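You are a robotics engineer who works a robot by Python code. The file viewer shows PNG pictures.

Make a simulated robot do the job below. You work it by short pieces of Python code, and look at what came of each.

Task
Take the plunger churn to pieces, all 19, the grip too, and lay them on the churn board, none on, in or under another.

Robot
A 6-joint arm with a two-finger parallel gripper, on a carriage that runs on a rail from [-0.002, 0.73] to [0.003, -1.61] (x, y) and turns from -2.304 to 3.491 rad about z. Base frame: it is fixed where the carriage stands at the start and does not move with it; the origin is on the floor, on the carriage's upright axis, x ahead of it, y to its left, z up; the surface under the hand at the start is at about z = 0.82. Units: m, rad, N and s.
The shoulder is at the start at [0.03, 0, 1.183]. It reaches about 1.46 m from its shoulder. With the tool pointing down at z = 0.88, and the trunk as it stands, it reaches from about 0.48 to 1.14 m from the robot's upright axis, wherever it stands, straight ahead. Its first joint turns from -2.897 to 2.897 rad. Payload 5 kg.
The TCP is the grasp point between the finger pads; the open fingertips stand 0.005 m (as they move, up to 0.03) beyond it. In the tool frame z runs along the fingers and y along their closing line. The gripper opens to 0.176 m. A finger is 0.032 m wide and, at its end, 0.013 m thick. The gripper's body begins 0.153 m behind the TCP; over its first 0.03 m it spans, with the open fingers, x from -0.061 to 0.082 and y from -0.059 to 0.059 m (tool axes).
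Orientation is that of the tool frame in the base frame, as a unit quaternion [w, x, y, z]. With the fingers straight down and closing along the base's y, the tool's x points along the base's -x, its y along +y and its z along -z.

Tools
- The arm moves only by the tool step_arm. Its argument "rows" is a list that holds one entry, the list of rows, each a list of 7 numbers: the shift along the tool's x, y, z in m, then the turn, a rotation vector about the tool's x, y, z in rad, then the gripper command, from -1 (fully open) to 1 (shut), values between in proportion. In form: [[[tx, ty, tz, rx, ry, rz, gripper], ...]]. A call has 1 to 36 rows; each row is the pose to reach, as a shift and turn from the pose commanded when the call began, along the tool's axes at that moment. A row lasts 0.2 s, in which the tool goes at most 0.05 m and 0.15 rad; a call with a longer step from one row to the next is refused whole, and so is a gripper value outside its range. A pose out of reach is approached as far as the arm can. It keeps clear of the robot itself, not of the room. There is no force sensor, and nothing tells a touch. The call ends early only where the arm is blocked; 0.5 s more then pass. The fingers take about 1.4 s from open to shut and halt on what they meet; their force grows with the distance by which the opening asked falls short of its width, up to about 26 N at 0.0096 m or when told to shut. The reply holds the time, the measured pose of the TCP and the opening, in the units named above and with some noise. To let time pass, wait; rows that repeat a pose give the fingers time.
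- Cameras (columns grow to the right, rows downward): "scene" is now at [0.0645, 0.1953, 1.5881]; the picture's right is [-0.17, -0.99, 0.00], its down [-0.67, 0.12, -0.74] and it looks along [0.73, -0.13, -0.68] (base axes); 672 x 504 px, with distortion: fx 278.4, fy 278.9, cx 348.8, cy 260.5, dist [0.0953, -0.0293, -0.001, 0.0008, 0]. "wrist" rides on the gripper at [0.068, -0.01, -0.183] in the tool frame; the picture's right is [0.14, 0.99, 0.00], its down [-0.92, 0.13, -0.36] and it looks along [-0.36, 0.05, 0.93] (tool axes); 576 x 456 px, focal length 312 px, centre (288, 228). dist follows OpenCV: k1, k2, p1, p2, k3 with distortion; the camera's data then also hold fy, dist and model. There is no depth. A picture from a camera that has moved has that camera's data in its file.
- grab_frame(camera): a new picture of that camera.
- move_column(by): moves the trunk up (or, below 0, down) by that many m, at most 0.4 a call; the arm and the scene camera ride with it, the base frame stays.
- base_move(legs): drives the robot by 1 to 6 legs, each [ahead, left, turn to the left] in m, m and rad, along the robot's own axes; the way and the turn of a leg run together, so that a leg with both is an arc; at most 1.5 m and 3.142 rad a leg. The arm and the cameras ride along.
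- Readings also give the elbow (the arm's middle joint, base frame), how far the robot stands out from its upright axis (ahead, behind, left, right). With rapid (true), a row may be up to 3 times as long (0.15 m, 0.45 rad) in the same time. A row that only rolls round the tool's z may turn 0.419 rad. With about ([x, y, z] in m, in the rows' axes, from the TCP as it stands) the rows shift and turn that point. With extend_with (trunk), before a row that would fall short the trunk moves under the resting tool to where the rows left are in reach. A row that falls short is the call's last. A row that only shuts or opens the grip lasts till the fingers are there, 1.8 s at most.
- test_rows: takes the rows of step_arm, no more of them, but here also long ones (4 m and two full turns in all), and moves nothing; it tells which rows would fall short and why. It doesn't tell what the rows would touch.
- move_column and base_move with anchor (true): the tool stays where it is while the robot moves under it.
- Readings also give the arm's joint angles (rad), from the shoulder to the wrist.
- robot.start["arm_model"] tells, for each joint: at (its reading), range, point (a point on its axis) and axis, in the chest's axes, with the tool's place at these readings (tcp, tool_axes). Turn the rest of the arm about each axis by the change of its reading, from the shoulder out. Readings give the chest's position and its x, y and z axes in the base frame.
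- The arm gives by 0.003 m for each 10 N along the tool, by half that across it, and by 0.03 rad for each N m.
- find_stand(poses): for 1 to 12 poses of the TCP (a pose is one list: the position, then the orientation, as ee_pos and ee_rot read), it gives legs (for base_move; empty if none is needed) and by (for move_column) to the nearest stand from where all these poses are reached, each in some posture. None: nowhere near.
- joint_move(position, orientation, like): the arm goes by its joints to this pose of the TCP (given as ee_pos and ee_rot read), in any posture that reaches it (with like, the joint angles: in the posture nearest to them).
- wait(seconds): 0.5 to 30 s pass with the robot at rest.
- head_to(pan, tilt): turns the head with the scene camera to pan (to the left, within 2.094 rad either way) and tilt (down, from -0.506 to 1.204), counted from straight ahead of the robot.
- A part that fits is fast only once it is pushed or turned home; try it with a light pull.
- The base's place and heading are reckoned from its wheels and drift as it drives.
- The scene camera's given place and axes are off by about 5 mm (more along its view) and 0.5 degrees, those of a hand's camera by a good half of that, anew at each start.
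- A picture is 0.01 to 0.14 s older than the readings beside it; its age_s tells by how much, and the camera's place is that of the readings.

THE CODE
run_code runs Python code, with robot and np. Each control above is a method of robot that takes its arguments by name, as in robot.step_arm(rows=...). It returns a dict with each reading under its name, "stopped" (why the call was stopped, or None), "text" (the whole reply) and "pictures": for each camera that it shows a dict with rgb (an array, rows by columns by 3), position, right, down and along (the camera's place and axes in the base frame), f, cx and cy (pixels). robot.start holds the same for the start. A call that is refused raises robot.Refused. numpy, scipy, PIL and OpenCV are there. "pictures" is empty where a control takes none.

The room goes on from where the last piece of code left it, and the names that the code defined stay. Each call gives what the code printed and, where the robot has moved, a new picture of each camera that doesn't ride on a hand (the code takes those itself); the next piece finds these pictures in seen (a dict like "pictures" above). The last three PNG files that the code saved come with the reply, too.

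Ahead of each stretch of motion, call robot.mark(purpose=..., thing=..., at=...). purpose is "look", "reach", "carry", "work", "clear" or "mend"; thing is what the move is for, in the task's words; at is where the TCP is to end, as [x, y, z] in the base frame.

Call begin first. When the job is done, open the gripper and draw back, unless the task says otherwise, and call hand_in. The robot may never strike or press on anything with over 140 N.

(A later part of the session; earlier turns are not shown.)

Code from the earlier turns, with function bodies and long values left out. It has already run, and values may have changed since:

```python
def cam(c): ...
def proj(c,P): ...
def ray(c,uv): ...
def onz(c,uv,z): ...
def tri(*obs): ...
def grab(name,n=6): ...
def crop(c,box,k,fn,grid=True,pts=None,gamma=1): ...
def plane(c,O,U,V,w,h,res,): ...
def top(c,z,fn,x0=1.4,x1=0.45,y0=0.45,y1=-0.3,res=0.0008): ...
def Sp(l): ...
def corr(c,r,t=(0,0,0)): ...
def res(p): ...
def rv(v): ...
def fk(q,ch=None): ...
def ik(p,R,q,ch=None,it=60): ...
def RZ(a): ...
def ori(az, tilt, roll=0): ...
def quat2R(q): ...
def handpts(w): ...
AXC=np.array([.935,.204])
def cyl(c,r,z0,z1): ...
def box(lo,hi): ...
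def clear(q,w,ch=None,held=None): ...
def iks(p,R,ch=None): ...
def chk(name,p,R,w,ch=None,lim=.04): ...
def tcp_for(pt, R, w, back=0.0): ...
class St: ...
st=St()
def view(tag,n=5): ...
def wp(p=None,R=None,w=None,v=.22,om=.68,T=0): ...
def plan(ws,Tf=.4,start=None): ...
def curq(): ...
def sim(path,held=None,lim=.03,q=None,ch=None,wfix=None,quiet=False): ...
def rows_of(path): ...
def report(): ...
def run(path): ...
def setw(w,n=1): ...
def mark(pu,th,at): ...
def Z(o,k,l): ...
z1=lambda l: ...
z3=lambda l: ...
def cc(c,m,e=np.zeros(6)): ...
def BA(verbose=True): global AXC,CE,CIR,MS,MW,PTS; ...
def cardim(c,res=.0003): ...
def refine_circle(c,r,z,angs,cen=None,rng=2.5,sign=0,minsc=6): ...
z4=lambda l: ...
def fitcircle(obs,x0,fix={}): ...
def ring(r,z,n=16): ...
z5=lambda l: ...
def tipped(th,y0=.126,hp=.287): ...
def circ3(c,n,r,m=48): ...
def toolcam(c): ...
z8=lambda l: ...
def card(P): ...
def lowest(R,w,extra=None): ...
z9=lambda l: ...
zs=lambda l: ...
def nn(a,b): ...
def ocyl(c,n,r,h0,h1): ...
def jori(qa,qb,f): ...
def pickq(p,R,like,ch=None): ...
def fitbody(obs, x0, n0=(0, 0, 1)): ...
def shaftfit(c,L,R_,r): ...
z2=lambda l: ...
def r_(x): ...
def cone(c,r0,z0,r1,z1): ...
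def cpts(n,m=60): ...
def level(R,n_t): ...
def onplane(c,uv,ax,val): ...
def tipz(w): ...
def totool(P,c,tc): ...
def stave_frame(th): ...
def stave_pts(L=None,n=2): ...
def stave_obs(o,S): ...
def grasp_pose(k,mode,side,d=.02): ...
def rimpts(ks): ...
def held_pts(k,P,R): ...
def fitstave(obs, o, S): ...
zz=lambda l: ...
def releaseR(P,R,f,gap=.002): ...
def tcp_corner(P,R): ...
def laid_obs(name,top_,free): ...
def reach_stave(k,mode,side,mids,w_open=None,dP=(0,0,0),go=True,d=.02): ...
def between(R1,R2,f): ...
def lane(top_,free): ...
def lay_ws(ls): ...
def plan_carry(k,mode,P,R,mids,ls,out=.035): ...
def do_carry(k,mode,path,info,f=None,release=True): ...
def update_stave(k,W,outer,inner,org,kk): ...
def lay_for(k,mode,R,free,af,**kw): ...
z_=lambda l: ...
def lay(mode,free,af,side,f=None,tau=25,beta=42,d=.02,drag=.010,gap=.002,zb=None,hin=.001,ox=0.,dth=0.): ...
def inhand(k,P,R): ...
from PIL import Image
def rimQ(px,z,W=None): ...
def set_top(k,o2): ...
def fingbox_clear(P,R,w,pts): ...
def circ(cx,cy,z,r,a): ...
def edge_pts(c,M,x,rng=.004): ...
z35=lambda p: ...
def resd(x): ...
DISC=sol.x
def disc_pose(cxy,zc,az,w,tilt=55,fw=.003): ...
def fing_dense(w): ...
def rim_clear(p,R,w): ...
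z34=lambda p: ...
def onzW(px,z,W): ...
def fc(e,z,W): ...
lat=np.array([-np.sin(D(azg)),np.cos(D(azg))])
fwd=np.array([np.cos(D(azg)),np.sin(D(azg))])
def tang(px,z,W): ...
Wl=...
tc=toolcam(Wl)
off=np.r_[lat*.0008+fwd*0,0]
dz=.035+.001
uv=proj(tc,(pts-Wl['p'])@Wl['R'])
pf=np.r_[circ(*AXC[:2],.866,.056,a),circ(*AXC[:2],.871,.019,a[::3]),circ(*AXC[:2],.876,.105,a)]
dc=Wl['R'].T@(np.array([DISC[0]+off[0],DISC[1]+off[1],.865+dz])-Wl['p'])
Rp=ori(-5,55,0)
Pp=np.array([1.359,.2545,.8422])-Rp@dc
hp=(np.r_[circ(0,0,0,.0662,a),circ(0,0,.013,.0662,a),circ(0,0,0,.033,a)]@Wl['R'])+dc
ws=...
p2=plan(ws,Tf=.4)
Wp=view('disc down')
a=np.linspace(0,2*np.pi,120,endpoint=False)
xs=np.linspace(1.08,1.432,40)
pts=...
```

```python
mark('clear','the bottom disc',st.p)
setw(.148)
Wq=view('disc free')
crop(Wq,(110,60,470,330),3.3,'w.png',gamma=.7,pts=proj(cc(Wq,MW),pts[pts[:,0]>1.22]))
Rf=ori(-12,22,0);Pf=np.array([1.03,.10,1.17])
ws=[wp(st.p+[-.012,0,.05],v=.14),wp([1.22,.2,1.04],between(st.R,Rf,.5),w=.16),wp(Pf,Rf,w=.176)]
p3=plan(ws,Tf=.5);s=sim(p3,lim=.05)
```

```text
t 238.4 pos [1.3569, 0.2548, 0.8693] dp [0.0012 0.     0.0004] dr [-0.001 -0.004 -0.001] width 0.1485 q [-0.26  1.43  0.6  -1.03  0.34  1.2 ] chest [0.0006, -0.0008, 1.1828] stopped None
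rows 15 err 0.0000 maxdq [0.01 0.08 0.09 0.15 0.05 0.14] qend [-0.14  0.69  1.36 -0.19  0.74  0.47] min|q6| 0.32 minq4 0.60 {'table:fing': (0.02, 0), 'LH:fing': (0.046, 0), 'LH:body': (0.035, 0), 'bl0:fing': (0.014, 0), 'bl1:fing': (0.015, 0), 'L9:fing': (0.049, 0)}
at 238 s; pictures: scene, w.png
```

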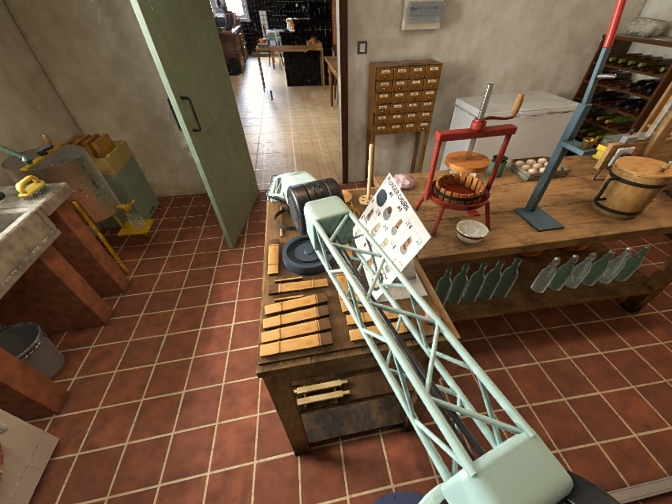

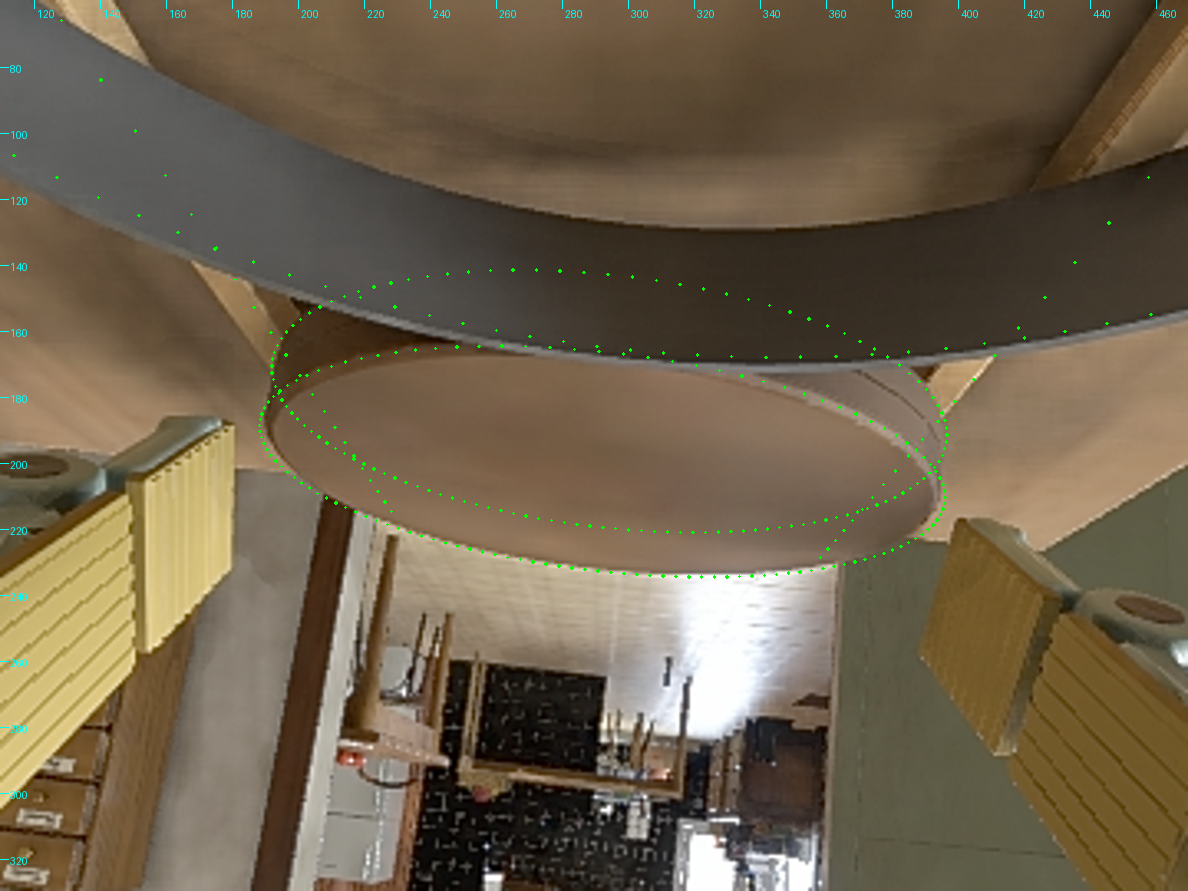

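```python
Rf=ori(-4,8,0);Pf=np.array([1.02,.075,1.17])
ws=[wp(st.p+[-.012,0,.05],v=.14),wp([1.22,.19,1.04],between(st.R,Rf,.42),w=.16),wp(Pf,Rf,w=.176)]
p3=plan(ws,Tf=.5);s=sim(p3,lim=.06)
if s['err']<1e-3:
    mark('clear','the bottom disc',Pf);run(p3)
    We=view('end');Se=grab('scene',8)
    Image.fromarray(np.asarray(255*(We['rgb']/255.)**.8).astype(np.uint8)).resize((1296,1026),Image.BICUBIC).save('w.png')
    crop(Se,(245,135,470,375),4.6,'s.png',gamma=.8)
```

```text
rows 15 err 0.0000 maxdq [0.02 0.08 0.09 0.2  0.1  0.2 ] qend [-0.08  0.78  1.13 -0.02  1.09  0.16] min|q6| 0.32 minq4 0.60 {'table:fing': (0.02, 0), 'LH:fing': (0.046, 0), 'LH:body': (0.035, 0), 'bl0:fing': (0.015, 0), 'bl1:fing': (0.015, 0), 'L9:fing': (0.05, 0)}
t 241.9 pos [1.0187, 0.0754, 1.1702] dp [-0.0013  0.0004  0.0002] dr [-0.001 -0.008 -0.   ] width 0.1752 q [-0.08  0.77  1.14 -0.03  1.08  0.16] chest [0.0006, -0.0008, 1.1828] stopped None
at 242 s; pictures: scene, w.png, s.png
```

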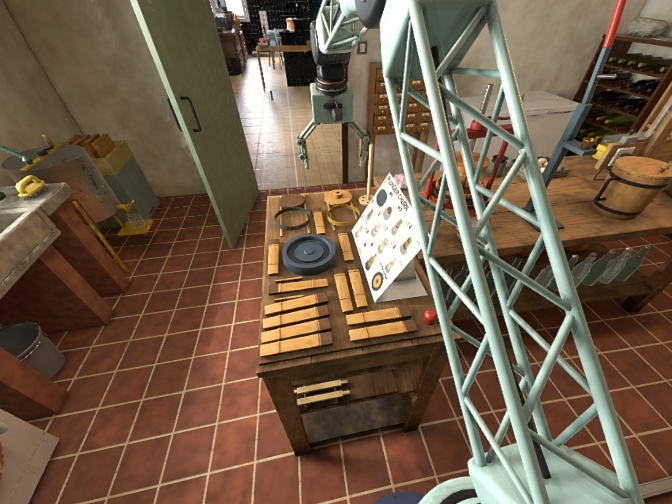

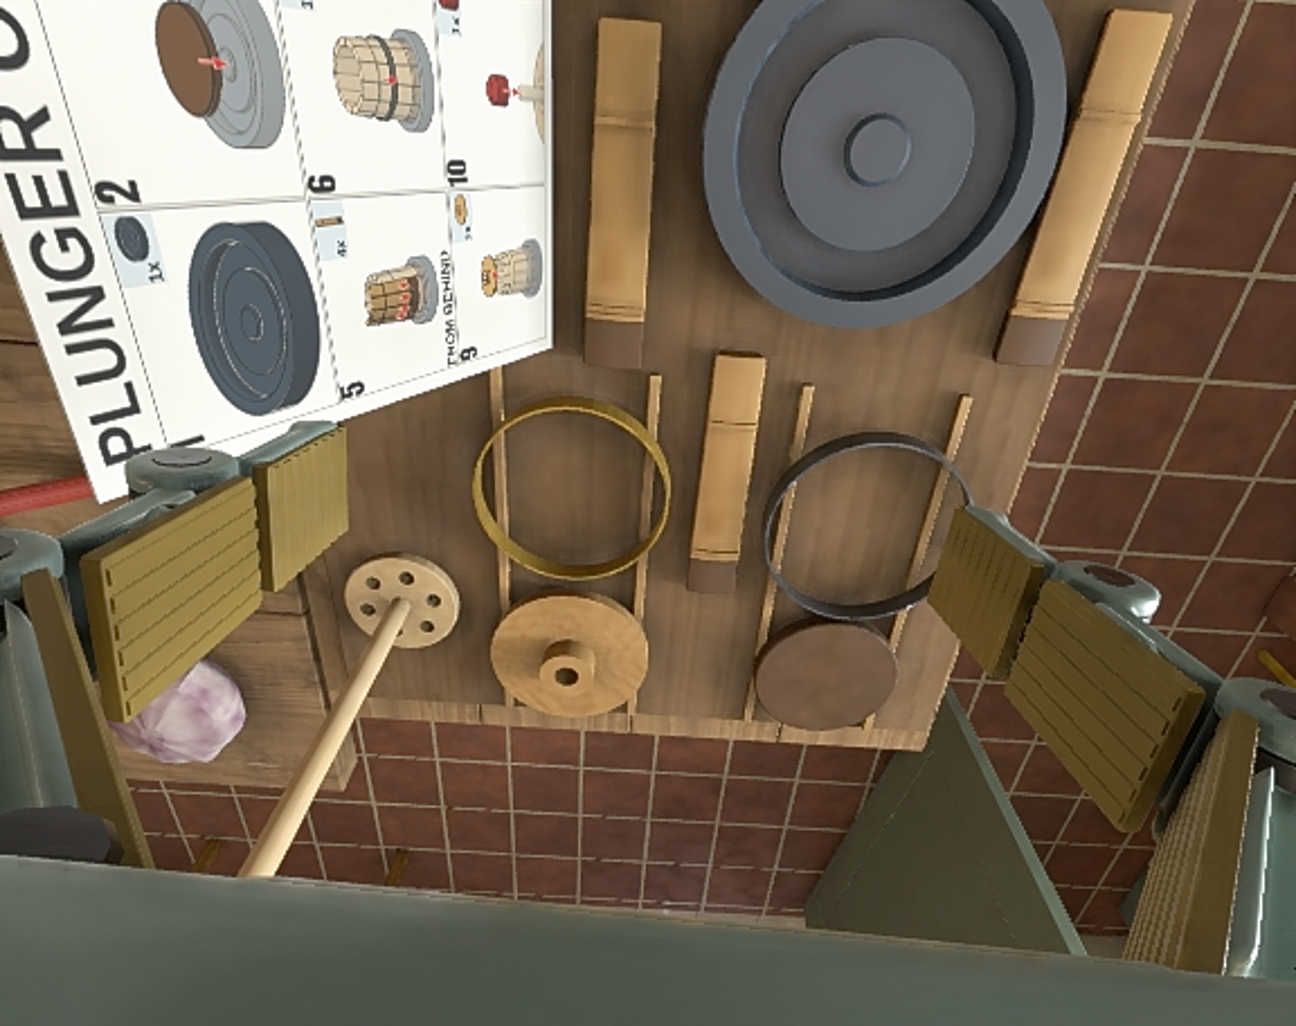

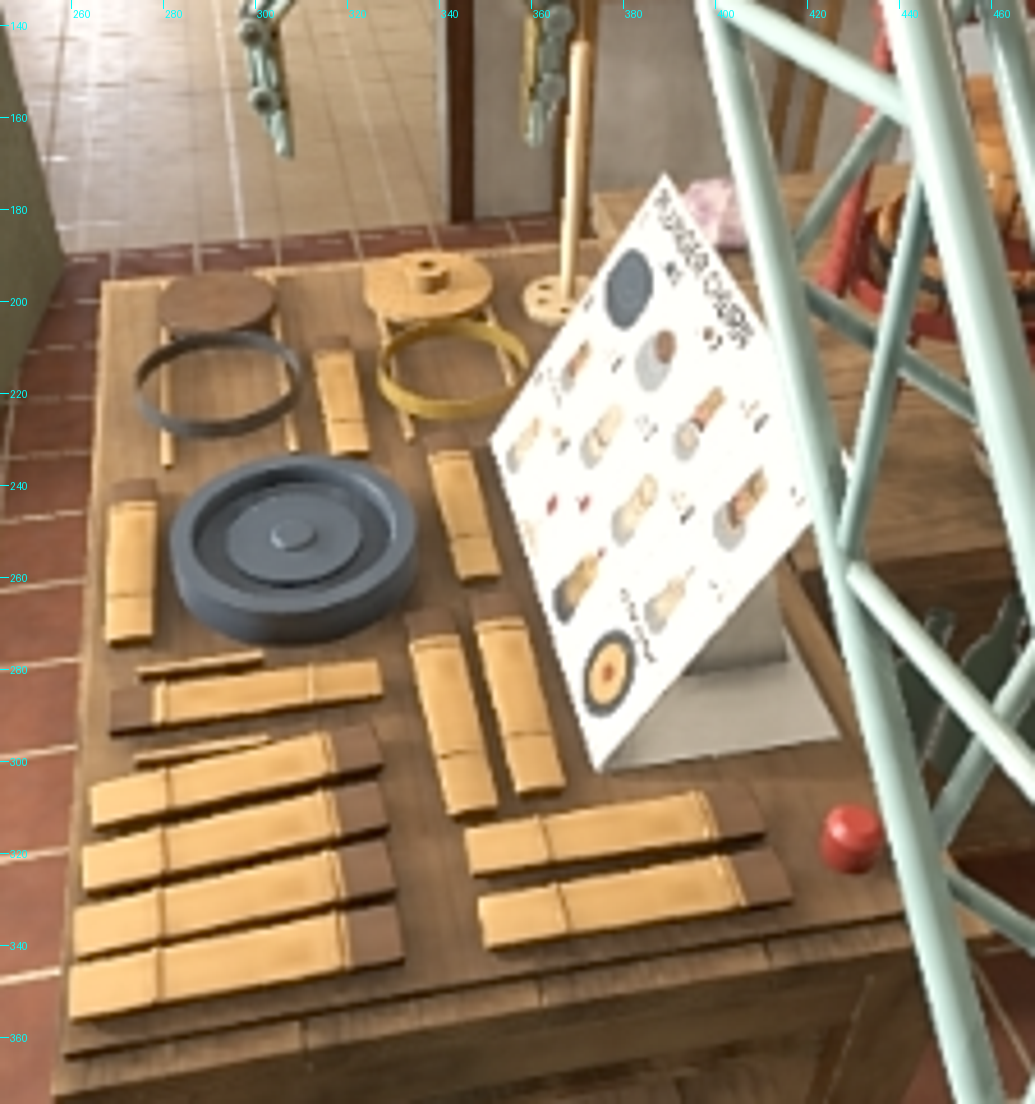

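```python
c=cc(We,MW)
top(c,.856,'t1.png',x0=1.47,x1=1.03,y0=.40,y1=-.22,res=.0005)
top(cc(Se,MS),.844,'t2.png',x0=1.10,x1=.47,y0=.42,y1=-.24,res=.0006)
```

```text
at 242 s; pictures: t1.png, t2.png
```

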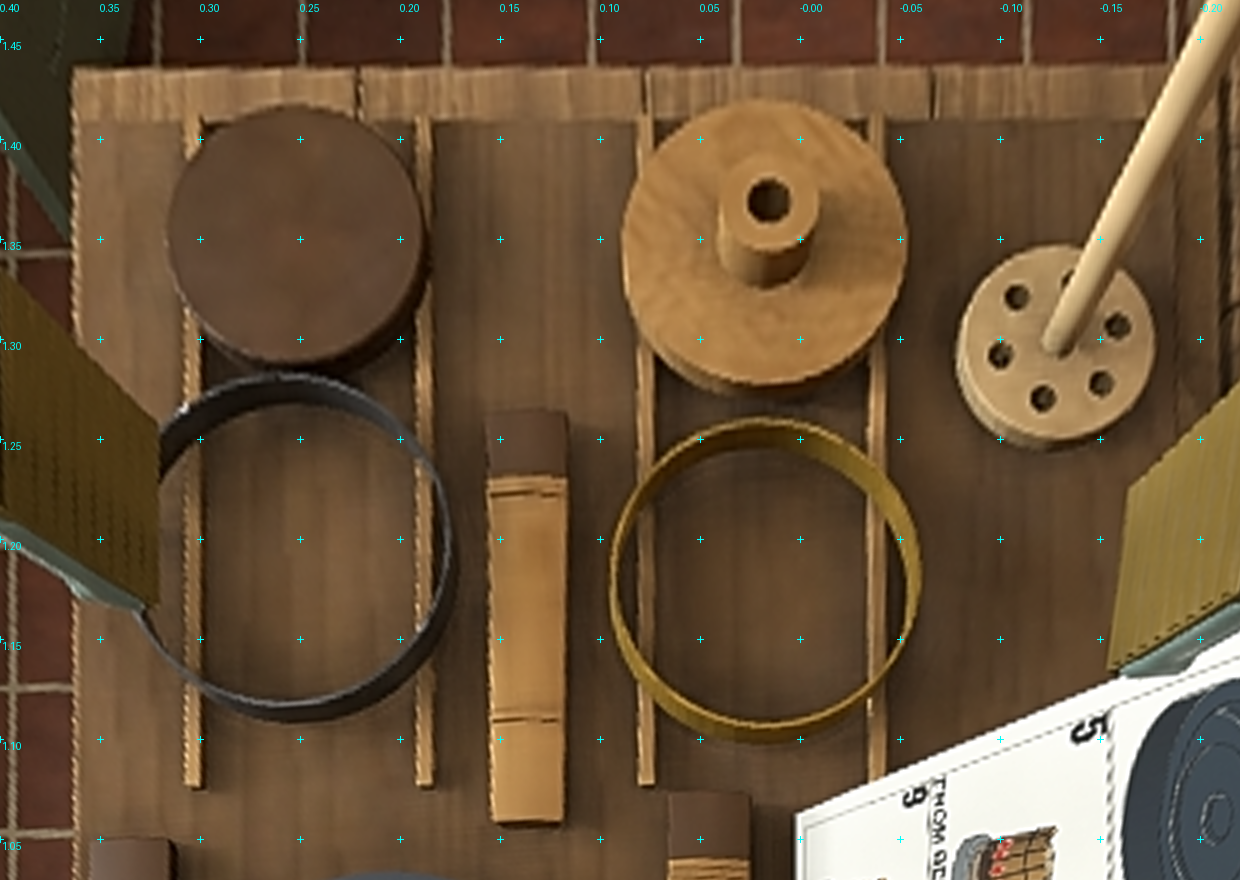

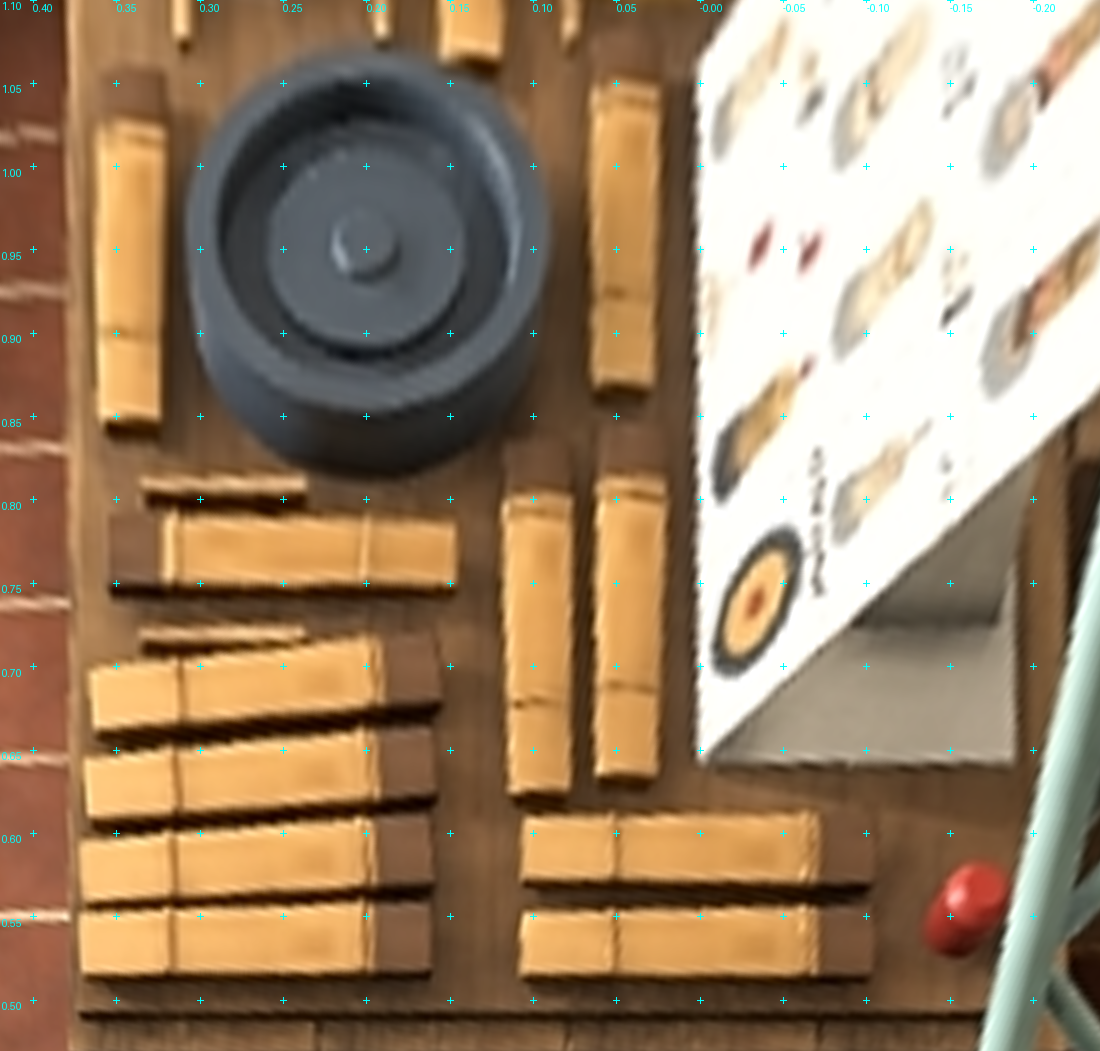

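Request:
hand_in()

```text
Handed in.
```

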